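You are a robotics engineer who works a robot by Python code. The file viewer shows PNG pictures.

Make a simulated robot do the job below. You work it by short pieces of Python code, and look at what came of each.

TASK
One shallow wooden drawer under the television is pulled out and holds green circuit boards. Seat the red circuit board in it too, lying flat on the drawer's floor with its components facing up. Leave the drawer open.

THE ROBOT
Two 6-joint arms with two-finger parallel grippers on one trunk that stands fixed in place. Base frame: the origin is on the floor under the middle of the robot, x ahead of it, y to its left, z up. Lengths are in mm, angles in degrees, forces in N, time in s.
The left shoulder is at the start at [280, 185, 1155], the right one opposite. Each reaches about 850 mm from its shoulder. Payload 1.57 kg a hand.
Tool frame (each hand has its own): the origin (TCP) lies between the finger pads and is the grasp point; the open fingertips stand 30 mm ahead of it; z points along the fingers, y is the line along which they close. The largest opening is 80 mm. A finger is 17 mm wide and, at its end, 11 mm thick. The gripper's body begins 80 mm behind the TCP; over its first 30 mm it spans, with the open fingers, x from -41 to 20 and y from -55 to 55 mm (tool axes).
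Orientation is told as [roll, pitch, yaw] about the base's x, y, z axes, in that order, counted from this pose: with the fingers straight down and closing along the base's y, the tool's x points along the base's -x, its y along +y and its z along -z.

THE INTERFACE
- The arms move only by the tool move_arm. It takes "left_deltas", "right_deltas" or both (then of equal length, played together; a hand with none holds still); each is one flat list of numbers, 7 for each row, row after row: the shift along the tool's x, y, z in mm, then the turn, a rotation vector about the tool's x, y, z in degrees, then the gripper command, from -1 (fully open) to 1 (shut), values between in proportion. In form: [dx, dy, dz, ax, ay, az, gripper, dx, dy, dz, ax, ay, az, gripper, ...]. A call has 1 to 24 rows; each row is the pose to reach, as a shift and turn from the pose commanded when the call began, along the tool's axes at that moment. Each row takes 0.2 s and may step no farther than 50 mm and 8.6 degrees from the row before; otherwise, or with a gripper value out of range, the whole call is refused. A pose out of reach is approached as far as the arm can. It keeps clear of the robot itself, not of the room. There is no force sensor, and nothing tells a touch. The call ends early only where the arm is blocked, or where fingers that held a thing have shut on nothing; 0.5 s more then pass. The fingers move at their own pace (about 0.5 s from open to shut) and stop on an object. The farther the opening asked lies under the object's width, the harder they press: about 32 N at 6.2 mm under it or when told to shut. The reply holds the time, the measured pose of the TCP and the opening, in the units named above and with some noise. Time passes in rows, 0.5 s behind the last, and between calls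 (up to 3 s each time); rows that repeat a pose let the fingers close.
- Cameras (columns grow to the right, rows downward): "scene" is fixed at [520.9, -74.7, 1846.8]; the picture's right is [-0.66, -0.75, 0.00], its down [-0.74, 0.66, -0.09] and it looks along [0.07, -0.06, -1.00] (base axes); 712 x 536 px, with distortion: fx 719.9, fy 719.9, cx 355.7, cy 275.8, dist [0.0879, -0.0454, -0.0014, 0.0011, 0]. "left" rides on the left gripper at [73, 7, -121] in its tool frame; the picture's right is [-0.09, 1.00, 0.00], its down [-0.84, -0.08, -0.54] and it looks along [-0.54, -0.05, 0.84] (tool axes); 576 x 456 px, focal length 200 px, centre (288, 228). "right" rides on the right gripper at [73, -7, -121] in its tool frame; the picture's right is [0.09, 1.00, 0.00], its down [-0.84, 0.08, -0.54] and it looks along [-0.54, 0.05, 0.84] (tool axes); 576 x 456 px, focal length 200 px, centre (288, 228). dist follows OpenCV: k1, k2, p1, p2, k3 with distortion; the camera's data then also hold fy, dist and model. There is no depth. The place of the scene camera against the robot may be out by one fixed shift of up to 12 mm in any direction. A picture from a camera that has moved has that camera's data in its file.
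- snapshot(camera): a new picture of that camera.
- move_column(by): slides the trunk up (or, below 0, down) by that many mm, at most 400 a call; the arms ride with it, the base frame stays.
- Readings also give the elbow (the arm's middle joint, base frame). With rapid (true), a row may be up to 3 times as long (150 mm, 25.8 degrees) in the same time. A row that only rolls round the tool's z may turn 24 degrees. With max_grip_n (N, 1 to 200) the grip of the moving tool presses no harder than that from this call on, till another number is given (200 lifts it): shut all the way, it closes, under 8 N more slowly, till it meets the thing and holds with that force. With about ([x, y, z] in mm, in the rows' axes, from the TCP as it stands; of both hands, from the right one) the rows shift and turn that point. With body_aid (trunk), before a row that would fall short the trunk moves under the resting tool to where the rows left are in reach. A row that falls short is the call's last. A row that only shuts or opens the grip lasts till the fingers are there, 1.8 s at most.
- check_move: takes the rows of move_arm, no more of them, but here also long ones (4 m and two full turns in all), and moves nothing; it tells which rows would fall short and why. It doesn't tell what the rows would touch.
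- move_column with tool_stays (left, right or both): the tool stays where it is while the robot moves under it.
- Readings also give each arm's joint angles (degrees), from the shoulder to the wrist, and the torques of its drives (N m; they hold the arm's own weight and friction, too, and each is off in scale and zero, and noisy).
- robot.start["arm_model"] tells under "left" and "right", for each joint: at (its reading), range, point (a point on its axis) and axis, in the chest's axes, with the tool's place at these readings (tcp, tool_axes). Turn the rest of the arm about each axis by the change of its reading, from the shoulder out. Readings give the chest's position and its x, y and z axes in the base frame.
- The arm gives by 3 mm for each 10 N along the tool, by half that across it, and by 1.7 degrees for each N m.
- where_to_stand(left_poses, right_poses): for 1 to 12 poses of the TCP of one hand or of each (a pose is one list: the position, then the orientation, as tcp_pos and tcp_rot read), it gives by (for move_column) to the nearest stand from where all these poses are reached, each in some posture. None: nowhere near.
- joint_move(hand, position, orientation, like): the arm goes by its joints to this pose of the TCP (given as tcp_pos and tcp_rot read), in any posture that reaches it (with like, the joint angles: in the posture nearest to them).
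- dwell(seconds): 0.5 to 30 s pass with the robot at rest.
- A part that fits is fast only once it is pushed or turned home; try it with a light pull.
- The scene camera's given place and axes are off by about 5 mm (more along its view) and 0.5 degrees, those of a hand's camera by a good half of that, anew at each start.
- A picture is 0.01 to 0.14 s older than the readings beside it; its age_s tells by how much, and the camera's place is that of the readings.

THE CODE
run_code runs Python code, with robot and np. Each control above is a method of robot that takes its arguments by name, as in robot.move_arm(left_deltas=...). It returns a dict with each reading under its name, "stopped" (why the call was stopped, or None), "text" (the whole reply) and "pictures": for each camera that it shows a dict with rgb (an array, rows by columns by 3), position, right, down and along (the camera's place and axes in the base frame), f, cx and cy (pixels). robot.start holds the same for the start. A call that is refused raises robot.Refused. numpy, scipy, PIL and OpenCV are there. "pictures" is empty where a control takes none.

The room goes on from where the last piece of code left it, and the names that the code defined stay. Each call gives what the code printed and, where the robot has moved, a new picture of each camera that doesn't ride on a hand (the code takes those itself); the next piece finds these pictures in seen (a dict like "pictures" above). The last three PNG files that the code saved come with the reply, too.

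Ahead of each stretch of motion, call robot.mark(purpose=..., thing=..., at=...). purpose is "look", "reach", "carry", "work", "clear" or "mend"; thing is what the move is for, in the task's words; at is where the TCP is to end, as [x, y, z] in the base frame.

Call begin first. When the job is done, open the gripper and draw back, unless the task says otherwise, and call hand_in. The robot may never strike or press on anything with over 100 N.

Request:
begin()

```text
The code runs in /workdir/runs/start0.
time: 0.0
left_tcp_pos: [582.3, 102.5, 1261.3]
left_tcp_rot: [0.0, 0.0, -0.1]
left_width: 79.7
left_joint angles: [-15.1, -2.7, 0.0, 99.5, 0.0, 83.2, 15.1]
left_joint torques: [-0.18, -6.15, -0.06, -5.27, 0.07, -0.06, 0.09]
left_elbow: [299.2, 178.7, 1486.1]
right_tcp_pos: [484.2, -371.2, 1239.7]
right_tcp_rot: [0.0, 0.0, 0.0]
right_width: 80.1
right_joint angles: [42.5, -9.2, 0.0, 110.1, 0.0, 79.1, -42.5]
right_joint torques: [-0.22, -4.76, 0.06, -4.73, -0.07, 0.01, 0.01]
right_elbow: [268.3, -174.4, 1486.6]
trunk travel left (down, up): [-750.0, 240.0]
chest position: [281.0, -0.3, 1154.8]
chest axes: [[1.0, -0.0002, -0.0001], [0.0002, 1.0, 0.0], [0.0001, 0.0, 1.0]]
at 0 s; pictures: scene
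```

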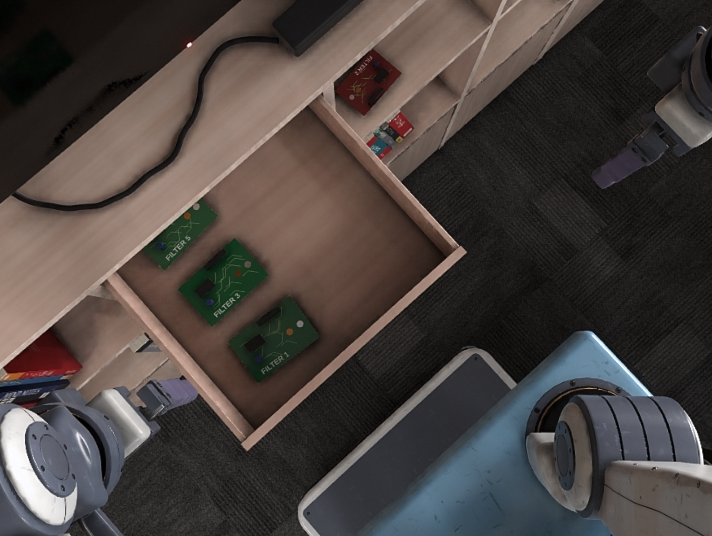

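```python
from PIL import Image
import cv2
print(robot.start.keys())
for k,v in robot.start.items():
    if k not in('pictures','text'): print(k,v)
P0={}
for c in ['scene','left','right']:
    r=robot.snapshot(camera=c)
    p=r['pictures'][c]; P0[c]=p
    print({k:v for k,v in p.items() if k!='rgb'})
    im=Image.fromarray(p['rgb']); im.resize((im.width*2,im.height*2),Image.LANCZOS).save(c+'0.png')
```

```text
dict_keys(['stopped', 'text', 'time', 'left_tcp_pos', 'left_tcp_rot', 'left_width', 'left_joint angles', 'left_joint torques', 'left_elbow', 'right_tcp_pos', 'right_tcp_rot', 'right_width', 'right_joint angles', 'right_joint torques', 'right_elbow', 'trunk travel left (down, up)', 'chest position', 'chest axes', 'pictures', 'arm_model'])
stopped None
time 0.0
left_tcp_pos [582.3, 102.5, 1261.3]
left_tcp_rot [0.0, 0.0, -0.1]
left_width 79.7
left_joint angles [-15.1, -2.7, 0.0, 99.5, 0.0, 83.2, 15.1]
left_joint torques [-0.18, -6.15, -0.06, -5.27, 0.07, -0.06, 0.09]
left_elbow [299.2, 178.7, 1486.1]
right_tcp_pos [484.2, -371.2, 1239.7]
right_tcp_rot [0.0, 0.0, 0.0]
right_width 80.1
right_joint angles [42.5, -9.2, 0.0, 110.1, 0.0, 79.1, -42.5]
right_joint torques [-0.22, -4.76, 0.06, -4.73, -0.07, 0.01, 0.01]
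right_elbow [268.3, -174.4, 1486.6]
trunk travel left (down, up) [-750.0, 240.0]
chest position [281.0, -0.3, 1154.8]
chest axes [[1.0, -0.0002, -0.0001], [0.0002, 1.0, 0.0], [0.0001, 0.0, 1.0]]
arm_model {'left': {'at': [-15.1, -2.74, 0.0, 99.55, 0.0, 83.18, 15.09], 'range': [[-112.0, 112.0], [-18.0, 155.0], [0.0, 0.0], [2.0, 147.0], [-164.0, 164.0], [-115.0, 115.0], [-172.0, 172.0]], 'point': [[-0.1, 185.0, -99.9], [-0.1, 185.0, 0.1], [-4.6, 186.3, 98.6], [19.0, 179.9, 330.0], [112.4, 154.7, 354.2], [302.4, 103.4, 330.7], [302.4, 103.4, 260.7]], 'axis': [[-0.0001, 0.0, 1.0], [0.2605, 0.9655, 0.0], [0.0, 0.0, 0.0], [0.2605, 0.9655, 0.0], [-0.9587, 0.2586, 0.1185], [0.2605, 0.9655, 0.0001], [-0.0003, 0.0, 1.0]], 'slides': [False, False, False, False, False, False, False], 'tcp': [302.5, 103.4, 105.7], 'tool_axes': [[-1.0, 0.0002, -0.0003], [0.0002, 1.0, 0.0], [0.0003, 0.0, -1.0]]}, 'right': {'at': [42.47, -9.23, 0.0, 110.11, -0.01, 79.11, -42.45], 'range': [[-112.0, 112.0], [-18.0, 155.0], [0.0, 0.0], [2.0, 147.0], [-164.0, 164.0], [-115.0, 115.0], [-172.0, 172.0]], 'point': [[-0.1, -185.0, -99.9], [-0.1, -185.0, 0.1], [-11.8, -174.3, 97.4], [-13.1, -173.0, 330.2], [59.4, -239.4, 347.4], [202.9, -370.8, 310.0], [202.9, -370.8, 240.0]], 'axis': [[0.0001, 0.0, -1.0], [0.6751, 0.7377, 0.0], [0.0, 0.0, 0.0], [0.6751, 0.7377, 0.0], [0.7244, -0.663, -0.1888], [0.6751, 0.7377, -0.0001], [0.0, -0.0001, -1.0]], 'slides': [False, False, False, False, False, False, False], 'tcp': [202.9, -370.8, 85.0], 'tool_axes': [[-1.0, 0.0002, 0.0], [0.0002, 1.0, -0.0001], [0.0, -0.0001, -1.0]]}}
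{'position': array([ 520.9,  -74.7, 1846.8]), 'right': array([-0.6647, -0.7472,  0.    ]), 'down': array([-0.7439,  0.6617, -0.0935]), 'along': array([ 0.0698, -0.0621, -0.9956]), 'f': 719.9, 'cx': 355.7, 'cy': 275.8, 'fy': 719.9, 'dist': array([ 0.0879, -0.0454, -0.0014,  0.0011,  0.    ]), 'model': 'radial', 'age_s': 0.038}
{'position': array([ 508.3,  110.1, 1382.7]), 'right': array([0.0919, 0.9958, 0.0011]), 'down': array([ 0.8368, -0.0778,  0.542 ]), 'along': array([ 0.5398, -0.0489, -0.8404]), 'f': 199.8, 'cx': 288.0, 'cy': 228.0, 'age_s': 0.03}
{'position': array([ 409.6, -379.7, 1360.9]), 'right': array([-9.280e-02,  9.957e-01, -9.000e-04]), 'down': array([0.8369, 0.0785, 0.5417]), 'along': array([ 0.5394,  0.0495, -0.8405]), 'f': 199.8, 'cx': 288.0, 'cy': 228.0, 'age_s': 0.037}
at 0 s; pictures: scene0.png, left0.png, right0.png
```

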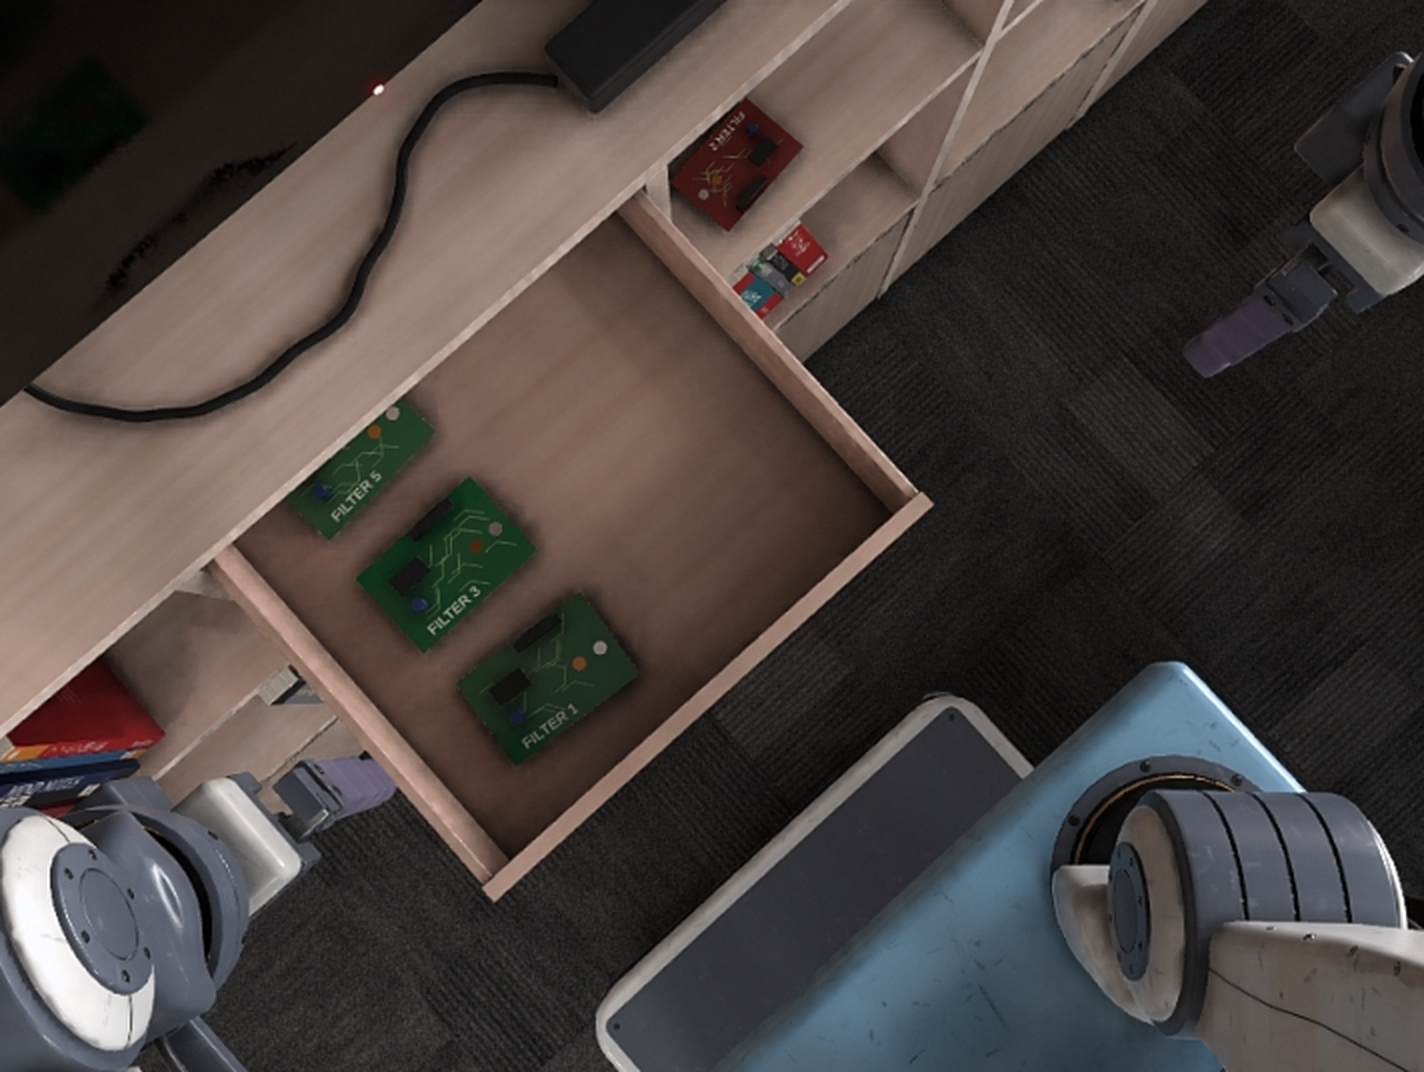

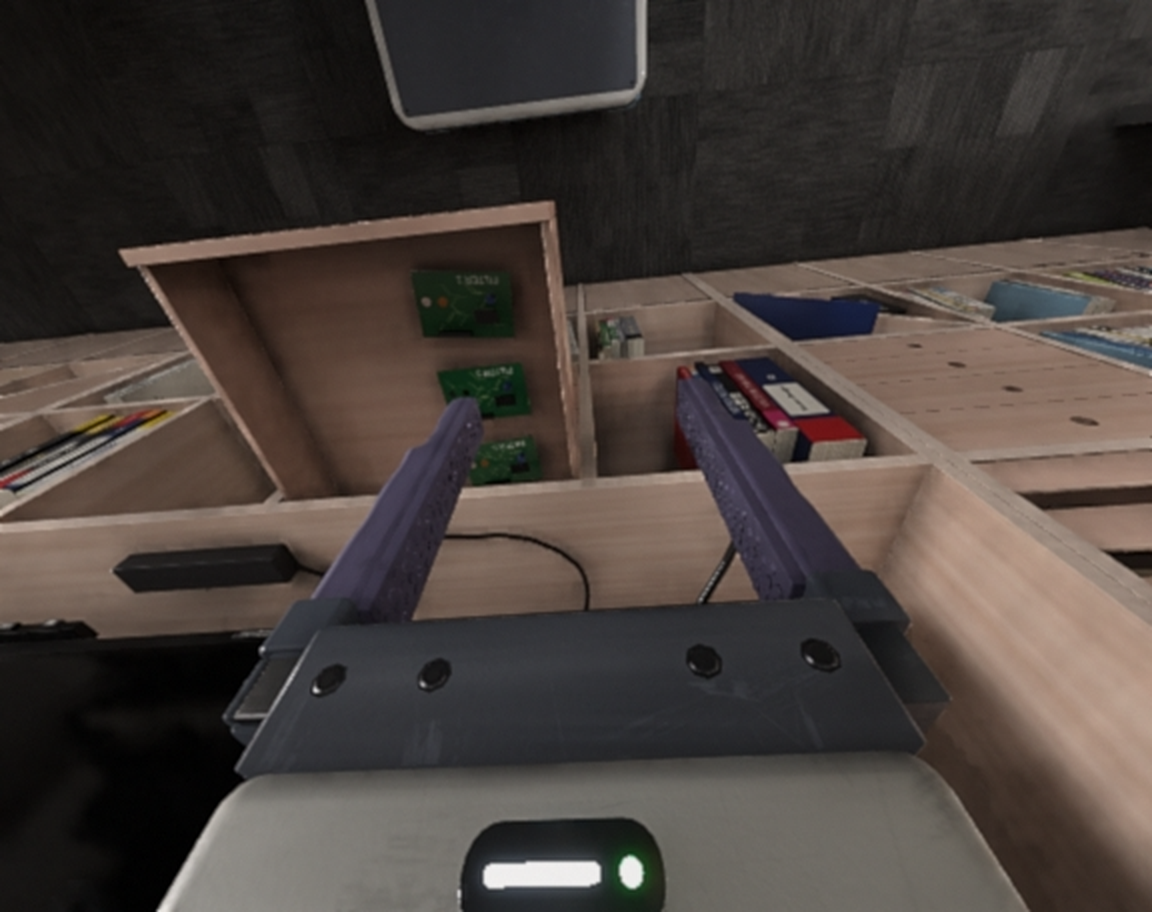

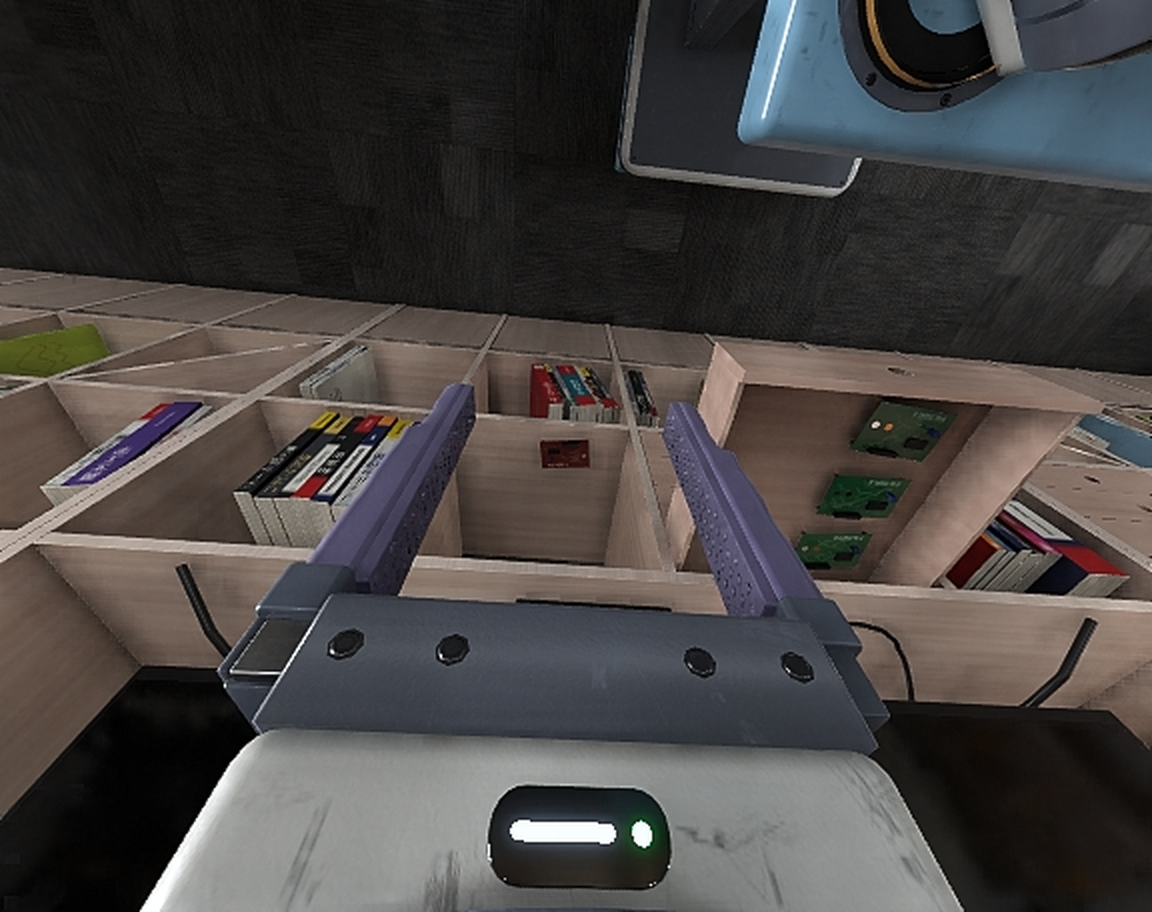

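```python
from PIL import ImageDraw
def avg(c,n=6):
    ps=[robot.snapshot(camera=c)['pictures'][c] for _ in range(n)]
    p=dict(ps[0]); p['rgb']=np.mean([q['rgb'].astype(float) for q in ps],0).round().astype(np.uint8)
    for k in ['position','right','down','along']:
        p[k]=np.mean([q[k] for q in ps],0)
    return p
def crop(p,x0,y0,x1,y1,s,name,gain=1.0,grid=10,pts=None):
    a=np.clip(255*(p['rgb']/255.)**(1/gain),0,255).astype(np.uint8)
    im=Image.fromarray(a).crop((x0,y0,x1,y1)).resize(((x1-x0)*s,(y1-y0)*s),Image.BICUBIC)
    d=ImageDraw.Draw(im)
    if grid:
        for x in range((x0//grid+1)*grid,x1,grid):
            X=(x-x0+.5)*s; d.line([X,0,X,8],fill='yellow'); d.text((X+2,8),str(x),fill='yellow')
        for y in range((y0//grid+1)*grid,y1,grid):
            Y=(y-y0+.5)*s; d.line([0,Y,8,Y],fill='yellow'); d.text((10,Y-5),str(y),fill='yellow')
    if pts is not None:
        for u,v in pts:
            X=(u-x0+.5)*s;Y=(v-y0+.5)*s
            d.line([X-5,Y,X+5,Y],fill='cyan'); d.line([X,Y-5,X,Y+5],fill='cyan')
    im.save(name)
def ray(p,u,v):
    if 'dist' in p:
        K=np.array([[p['f'],0,p['cx']],[0,p['fy'],p['cy']],[0,0,1]])
        x,y=cv2.undistortPoints(np.array([[[u,v]]],float),K,np.array(p['dist']))[0,0]
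    else: x,y=(u-p['cx'])/p['f'],(v-p['cy'])/p['f']
    d=x*p['right']+y*p['down']+p['along']
    return np.array(p['position'],float),d/np.linalg.norm(d)
def proj(p,X):
    X=np.atleast_2d(np.array(X,float))-p['position']
    c=np.stack([X@p['right'],X@p['down'],X@p['along']],1)
    if 'dist' in p:
        K=np.array([[p['f'],0,p['cx']],[0,p['fy'],p['cy']],[0,0,1]])
        return cv2.projectPoints(c,np.zeros(3),np.zeros(3),K,np.array(p['dist']))[0][:,0]
    return np.stack([p['cx']+p['f']*c[:,0]/c[:,2],p['cy']+p['f']*c[:,1]/c[:,2]],1)
def tri(*obs):
    A=np.zeros((3,3));b=np.zeros(3);R=[]
    for p,u,v in obs:
        o,d=ray(p,u,v);M=np.eye(3)-np.outer(d,d);A+=M;b+=M@o;R.append((o,M))
    X=np.linalg.solve(A,b)
    return X.round(1),[round(float(np.linalg.norm(M@(X-o))),1) for o,M in R]
def onpl(p,u,v,val,ax=2):
    o,d=ray(p,u,v);return (o+d*(val-o[ax])/d[ax]).round(1)
S=avg('scene');L=avg('left');Rr=avg('right')
crop(S,290,20,450,180,7,'a.png',1.3)
crop(Rr,215,150,375,310,7,'b.png',1.3)
crop(Rr,260,205,310,245,22,'c.png',1.4)
print(robot.snapshot(camera='left')['text'])
```

```text
taken
at 0 s; pictures: a.png, b.png, c.png
```

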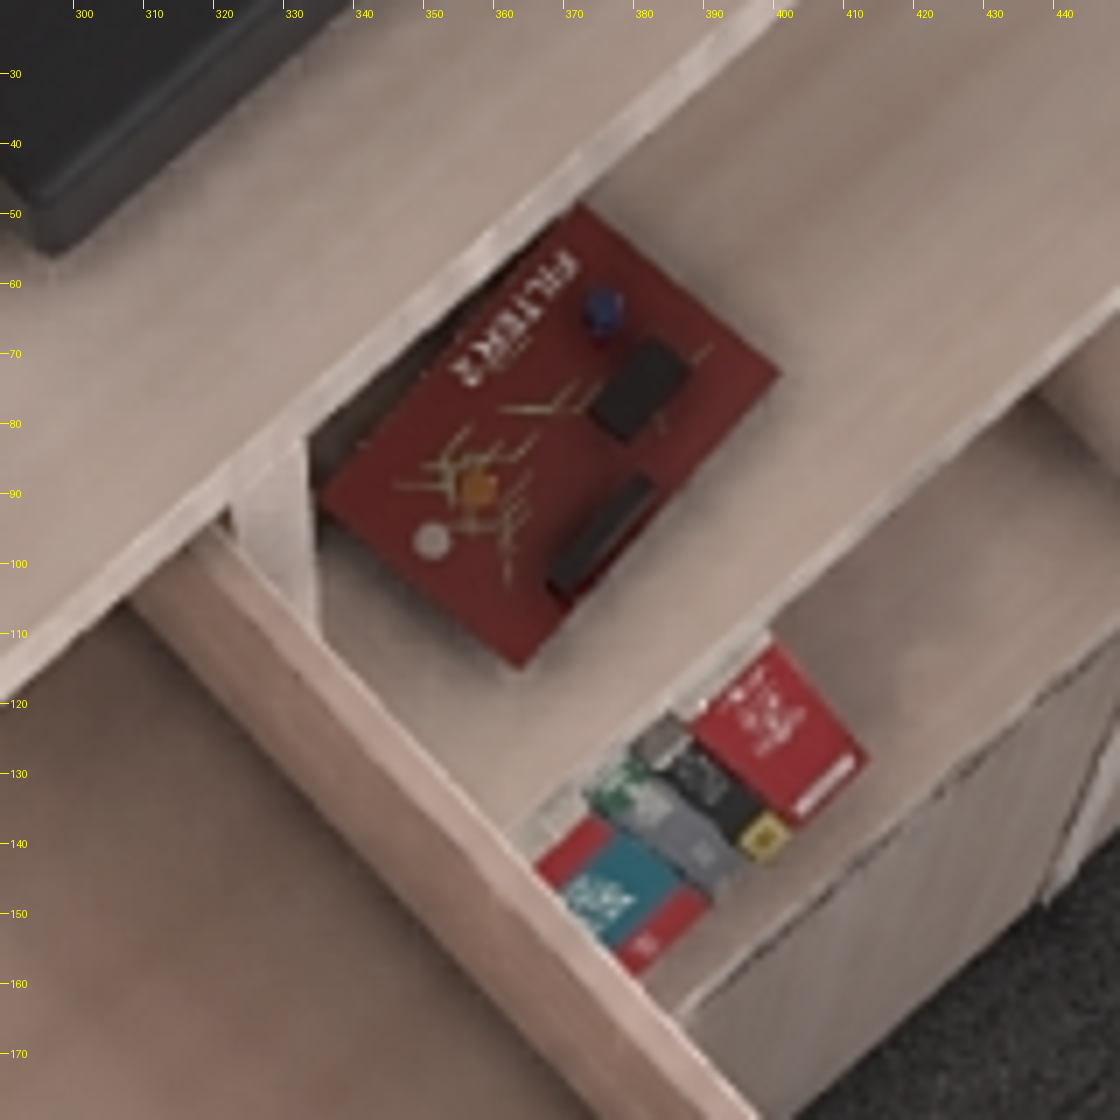

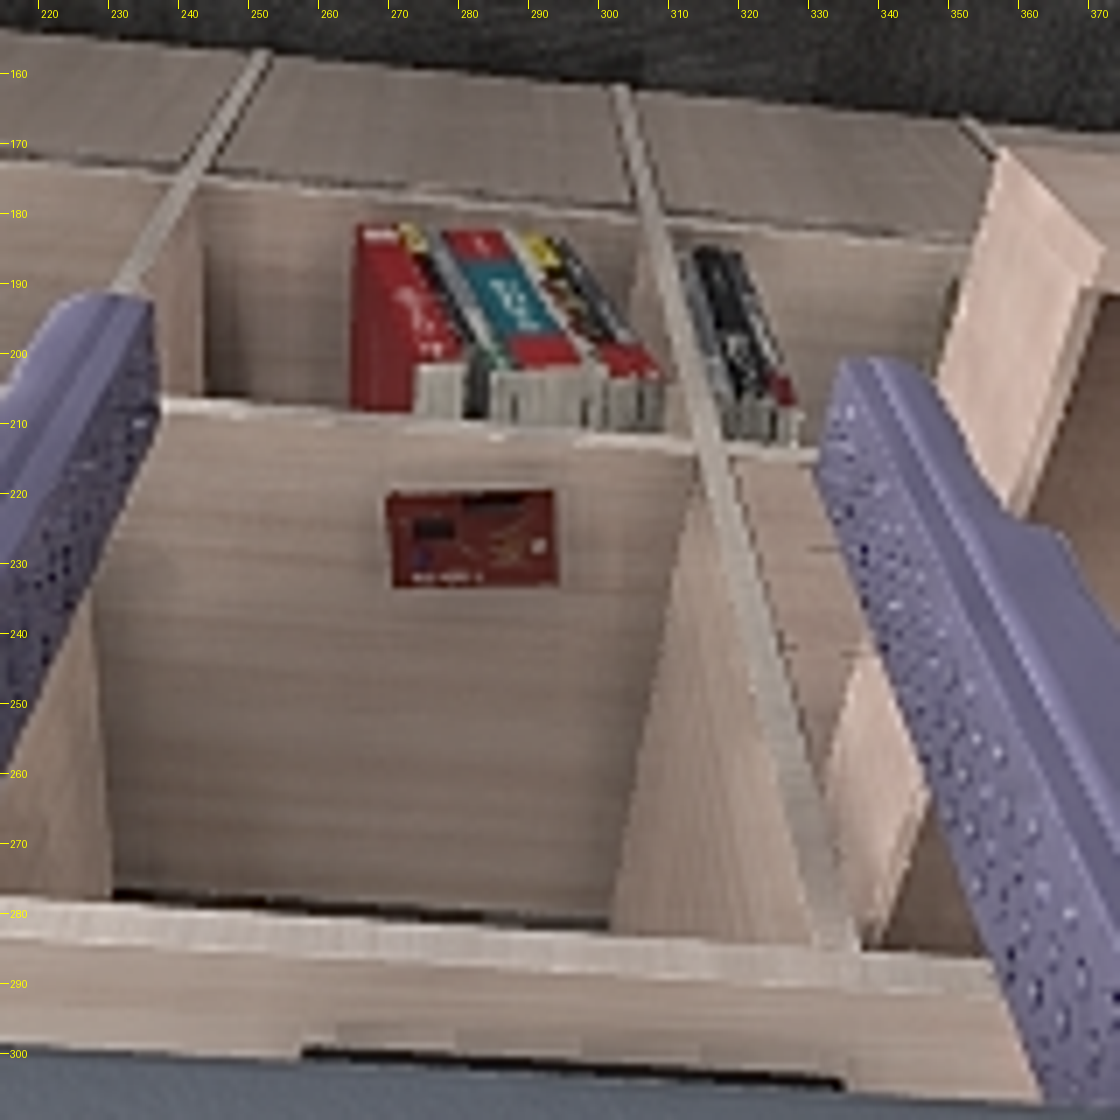

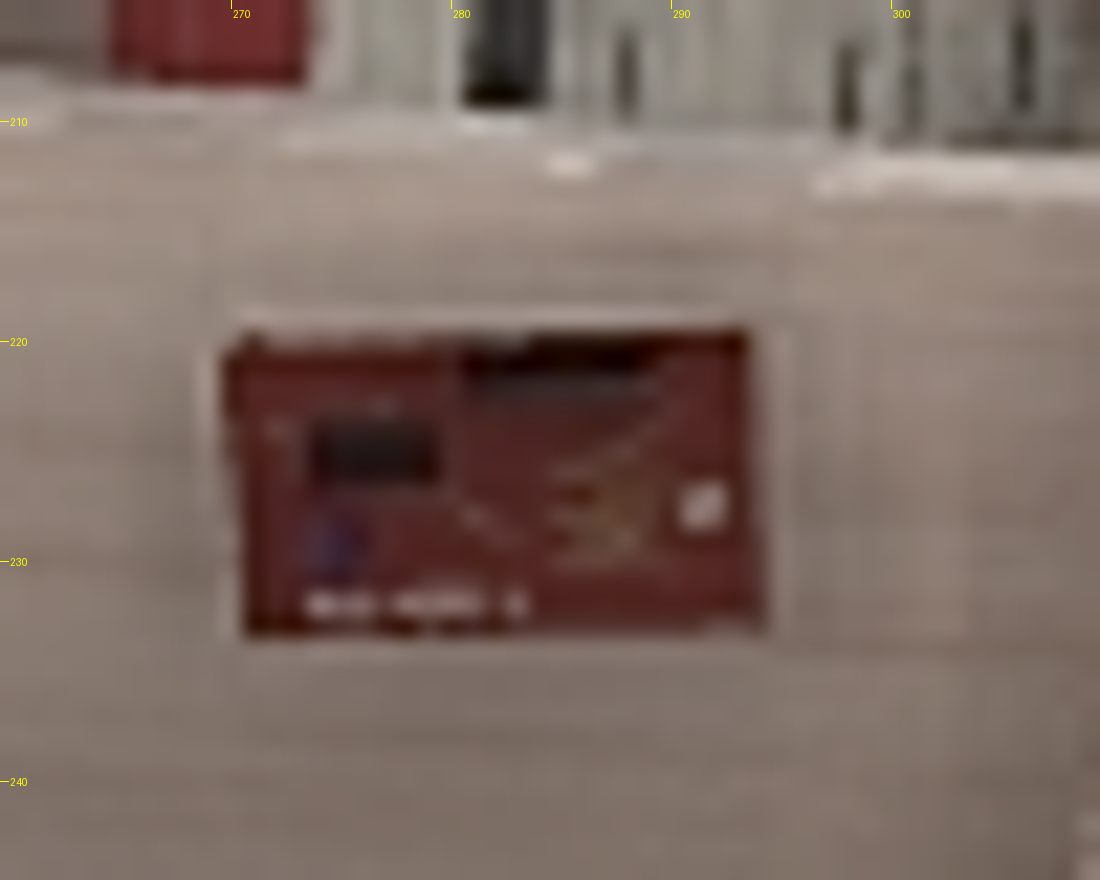

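```python
cs=[(401.2,72.8),(363.7,115.3),(334.3,90.5),(372,48)]
cr=[(269.5,220.2),(293.6,219.3),(294.4,233.2),(270.6,233.7)]
for a,b in zip(cs,cr): print(tri((S,*a),(Rr,*b)))
print('white',tri((S,351.2,96.8),(Rr,291.4,227.5)))
crop(Rr,330,155,570,315,5,'a.png',1.3)
crop(L,50,90,310,280,5,'b.png',1.3)
crop(S,80,70,480,460,3,'c.png',1.3,grid=20)
```

```text
(array([ 794.6, -415.1,  719.4]), [1.7, 1.7])
(array([ 783.7, -325.4,  716.5]), [1.3, 1.3])
(array([ 844.3, -316.1,  719.3]), [1.6, 1.6])
(array([ 857. , -408.2,  716.5]), [1.4, 1.4])
white (array([ 819.1, -330. ,  718.9]), [1.2, 1.2])
at 0 s; pictures: a.png, b.png, c.png
```

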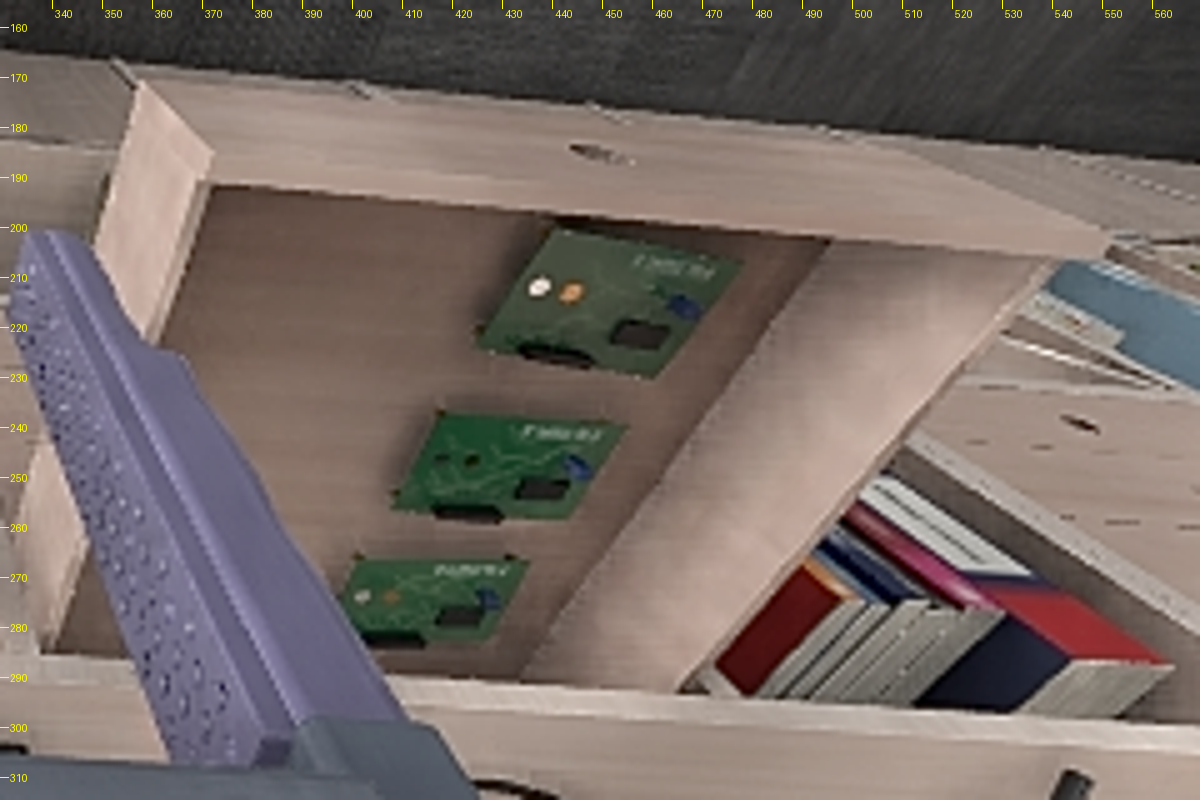

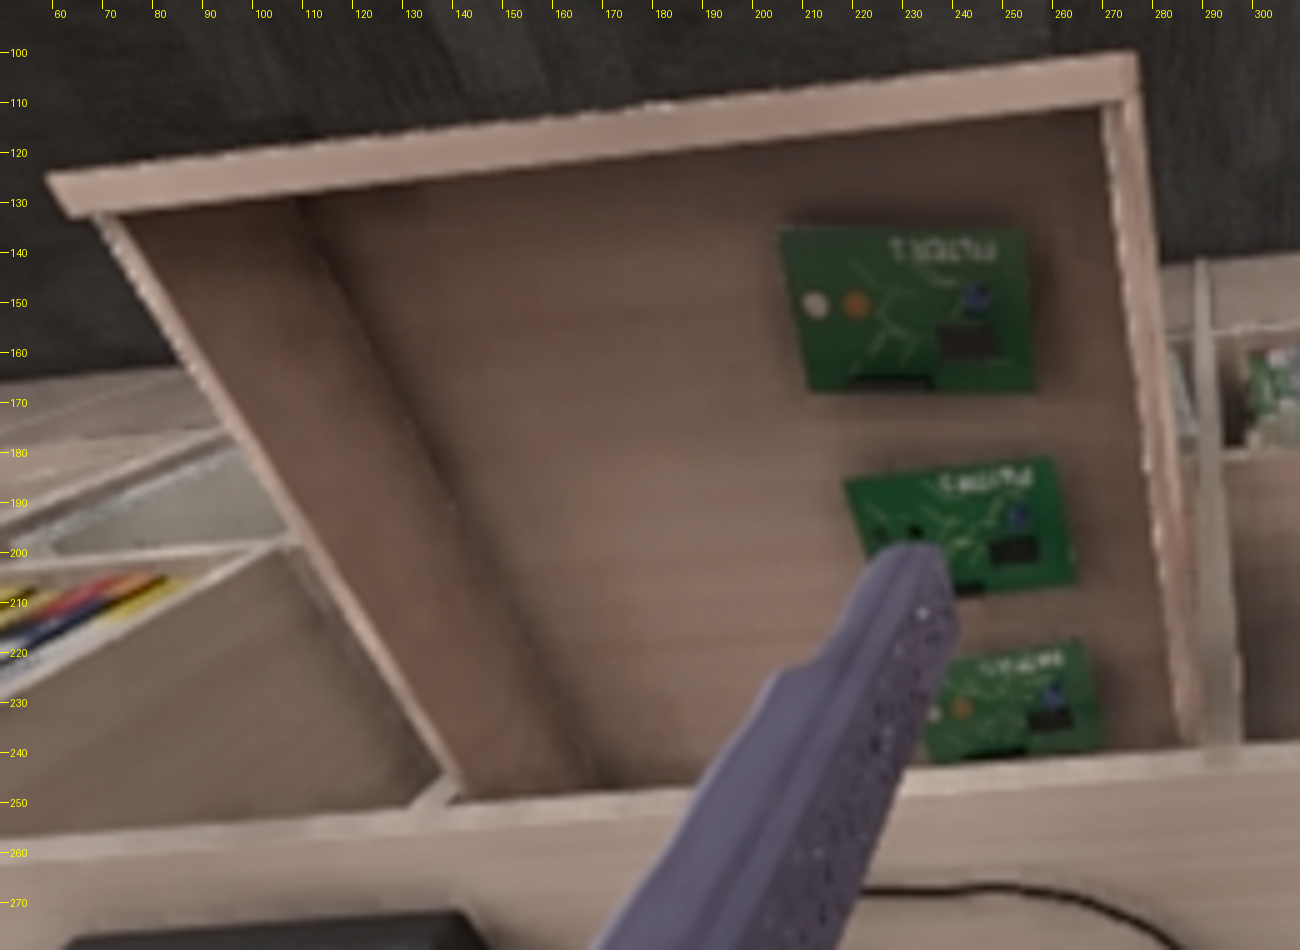

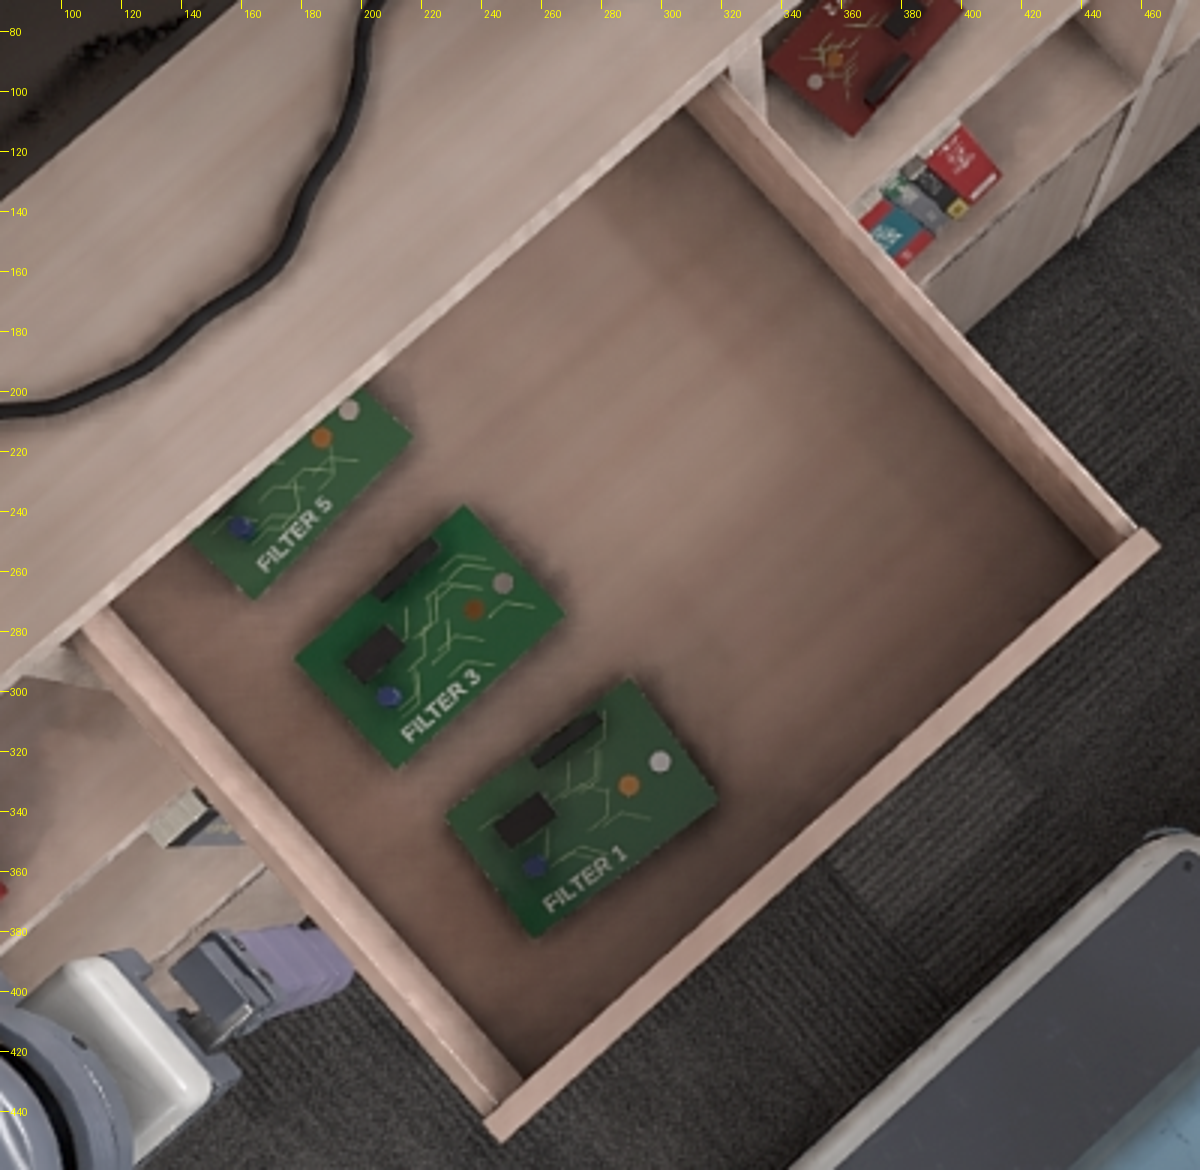

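```python
print('front R outer',tri((S,466.5,251.5),(L,58.5,124.3),(Rr,372,185)))
print('front L outer',tri((S,246.3,450.3),(L,276.7,99.7),(Rr,552,201)))
print('g1 a',tri((S,319,336),(L,205,134.5),(Rr,440,199.8)))
print('g1 b',tri((S,257,382.5),(L,254.8,135.3),(Rr,478.5,206.7)))
print('g1 c',tri((S,227,341.5),(L,256.8,168),(Rr,460,230.3)))
print('g1 d',tri((S,289,295),(L,211.5,167.5),(Rr,424.3,224)))
print('g1 white',tri((S,299.3,323.3),(L,212.6,150.5),(Rr,437.4,211.8)))
print('g3 a',tri((S,268,274),(L,218,185.5),(Rr,418,237)))
print('g3 b',tri((S,212,326),(L,260,180.7),(Rr,455.3,239.3)))
print('g3 c',tri((S,177.5,289),(L,265,206),(Rr,442.5,258.5)))
print('g3 d',tri((S,234,237.5),(Rr,407.3,256.3)))
print('g5 a',tri((S,217,215),(Rr,401,266.5)))
print('g5 b',tri((S,163.5,269.5),(Rr,435.5,266.5),(L,266,217.3)))
print('drawer front bottom R',onpl(Rr,357.5,171,450,0))
for x in (750,755,760):
  print(x)
  for n,uv in dict(shelfL=(313.5,213.5),shelfR=(238,208.5),topunder=(280,281.3),toptop=(280,286.5),divR=(331,284),divL=(337,284),divR2=(314,214),divL2=(317.5,214),div2a=(231,190),div2b=(234.5,190),floor=(280,160)).items(): print(n,onpl(Rr,*uv,x,0))
  for n,uv in dict(shelf=(420,85),topunder=(380,43),toptop=(380,37.5),divR=(333.7,85),div2=(491,25),div2b=(497,25)).items(): print('S',n,onpl(S,*uv,x,0))
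  for n,uv in dict(topunder=(100,253.3),toptop=(100,257.5)).items(): print('L',n,onpl(L,*uv,x,0))
crop(S,300,0,560,200,5,'a.png',1.3)
crop(Rr,385,190,485,290,11,'b.png',1.5)
```

```text
front R outer (array([ 512.3, -233.5, 1049.4]), [3.0, 4.2, 1.4])
front L outer (array([ 512.2,   92.7, 1041.9]), [1.8, 4.9, 3.2])
g1 a (array([553.8, -47.8, 978.2]), [3.0, 4.9, 1.9])
g1 b (array([562.6,  43.8, 976.5]), [2.1, 3.6, 1.6])
g1 c (array([623.3,  37.6, 976.9]), [2.5, 4.1, 1.9])
g1 d (array([614.4, -53.6, 978.2]), [3.6, 4.8, 1.3])
g1 white (array([581.3, -40.8, 980.1]), [2.7, 3.8, 1.3])
g3 a (array([651.4, -51.3, 977.6]), [2.7, 3.3, 0.7])
g3 b (array([649.1,  39.5, 977.6]), [2.3, 3.2, 1.0])
g3 c (array([710.1,  41.1, 976.2]), [3.1, 4.1, 1.2])
g3 d (array([715.1, -48.8, 974.5]), [0.9, 0.9])
g5 a (array([749.6, -51.5, 975.4]), [0.8, 0.8])
g5 b (array([739.8,  38.7, 974.6]), [2.8, 1.0, 3.7])
drawer front bottom R [ 450.  -323.5 1211.1]
750
shelfL [ 750.  -255.1  719.3]
shelfR [ 750.  -526.4  728.8]
topunder [ 750.  -366.1 1051.8]
toptop [ 750.  -365.6 1066.4]
divR [ 750.  -250.7 1049.9]
divL [ 750.  -236.6 1048.7]
divR2 [ 750.  -253.6  722.8]
divL2 [ 750.  -240.5  720.6]
div2a [ 750.  -588.5  571.4]
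div2b [ 750.  -574.7  568.2]
floor [ 750.  -402.2   10.3]
S shelf [ 750.  -410.   769.8]
S topunder [ 750.  -314.2 1072.8]
S toptop [ 750.  -313.5 1088. ]
S divR [ 750.  -245.8 1068.5]
S div2 [ 750.  -559.4  755. ]
S div2b [ 750.  -580.   724.5]
L topunder [ 750.  -320.2 1048.7]
L toptop [ 750.  -307.8 1063.7]
755
shelfL [ 755.  -253.3  709.8]
shelfR [ 755.  -528.6  719.5]
topunder [ 755.  -365.9 1047.2]
toptop [ 755.  -365.4 1062.1]
divR [ 755.  -248.8 1045.3]
divL [ 755.  -234.5 1044.2]
divR2 [ 755.  -251.8  713.4]
divL2 [ 755.  -238.4  711.2]
div2a [ 755.  -591.6  559.8]
div2b [ 755.  -577.6  556.6]
floor [ 755.  -402.5   -9.6]
S shelf [ 755.  -417.3  746.3]
S topunder [ 755.  -319.5 1055.9]
S toptop [ 755.  -318.8 1071.5]
S divR [ 755.  -249.6 1051.5]
S div2 [ 755.  -570.   731.2]
S div2b [ 755.  -591.1  700. ]
L topunder [ 755.  -329.1 1041.8]
L toptop [ 755.  -316.4 1057.1]
760
shelfL [ 760.  -251.4  700.4]
shelfR [ 760.  -530.8  710.2]
topunder [ 760.  -365.7 1042.7]
toptop [ 760.  -365.2 1057.8]
divR [ 760.  -246.9 1040.8]
divL [ 760.  -232.4 1039.6]
divR2 [ 760.  -249.9  704.1]
divL2 [ 760.  -236.4  701.8]
div2a [ 760.  -594.6  548.2]
div2b [ 760.  -580.4  544.9]
floor [ 760.  -402.9  -29.4]
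S shelf [ 760.  -424.6  722.8]
S topunder [ 760.  -324.7 1039. ]
S toptop [ 760.  -324.  1054.9]
S divR [ 760.  -253.3 1034.5]
S div2 [ 760.  -580.6  707.3]
S div2b [ 760.  -602.1  675.5]
L topunder [ 760.  -338.  1034.9]
L toptop [ 760.  -325.1 1050.5]
at 0 s; pictures: a.png, b.png
```

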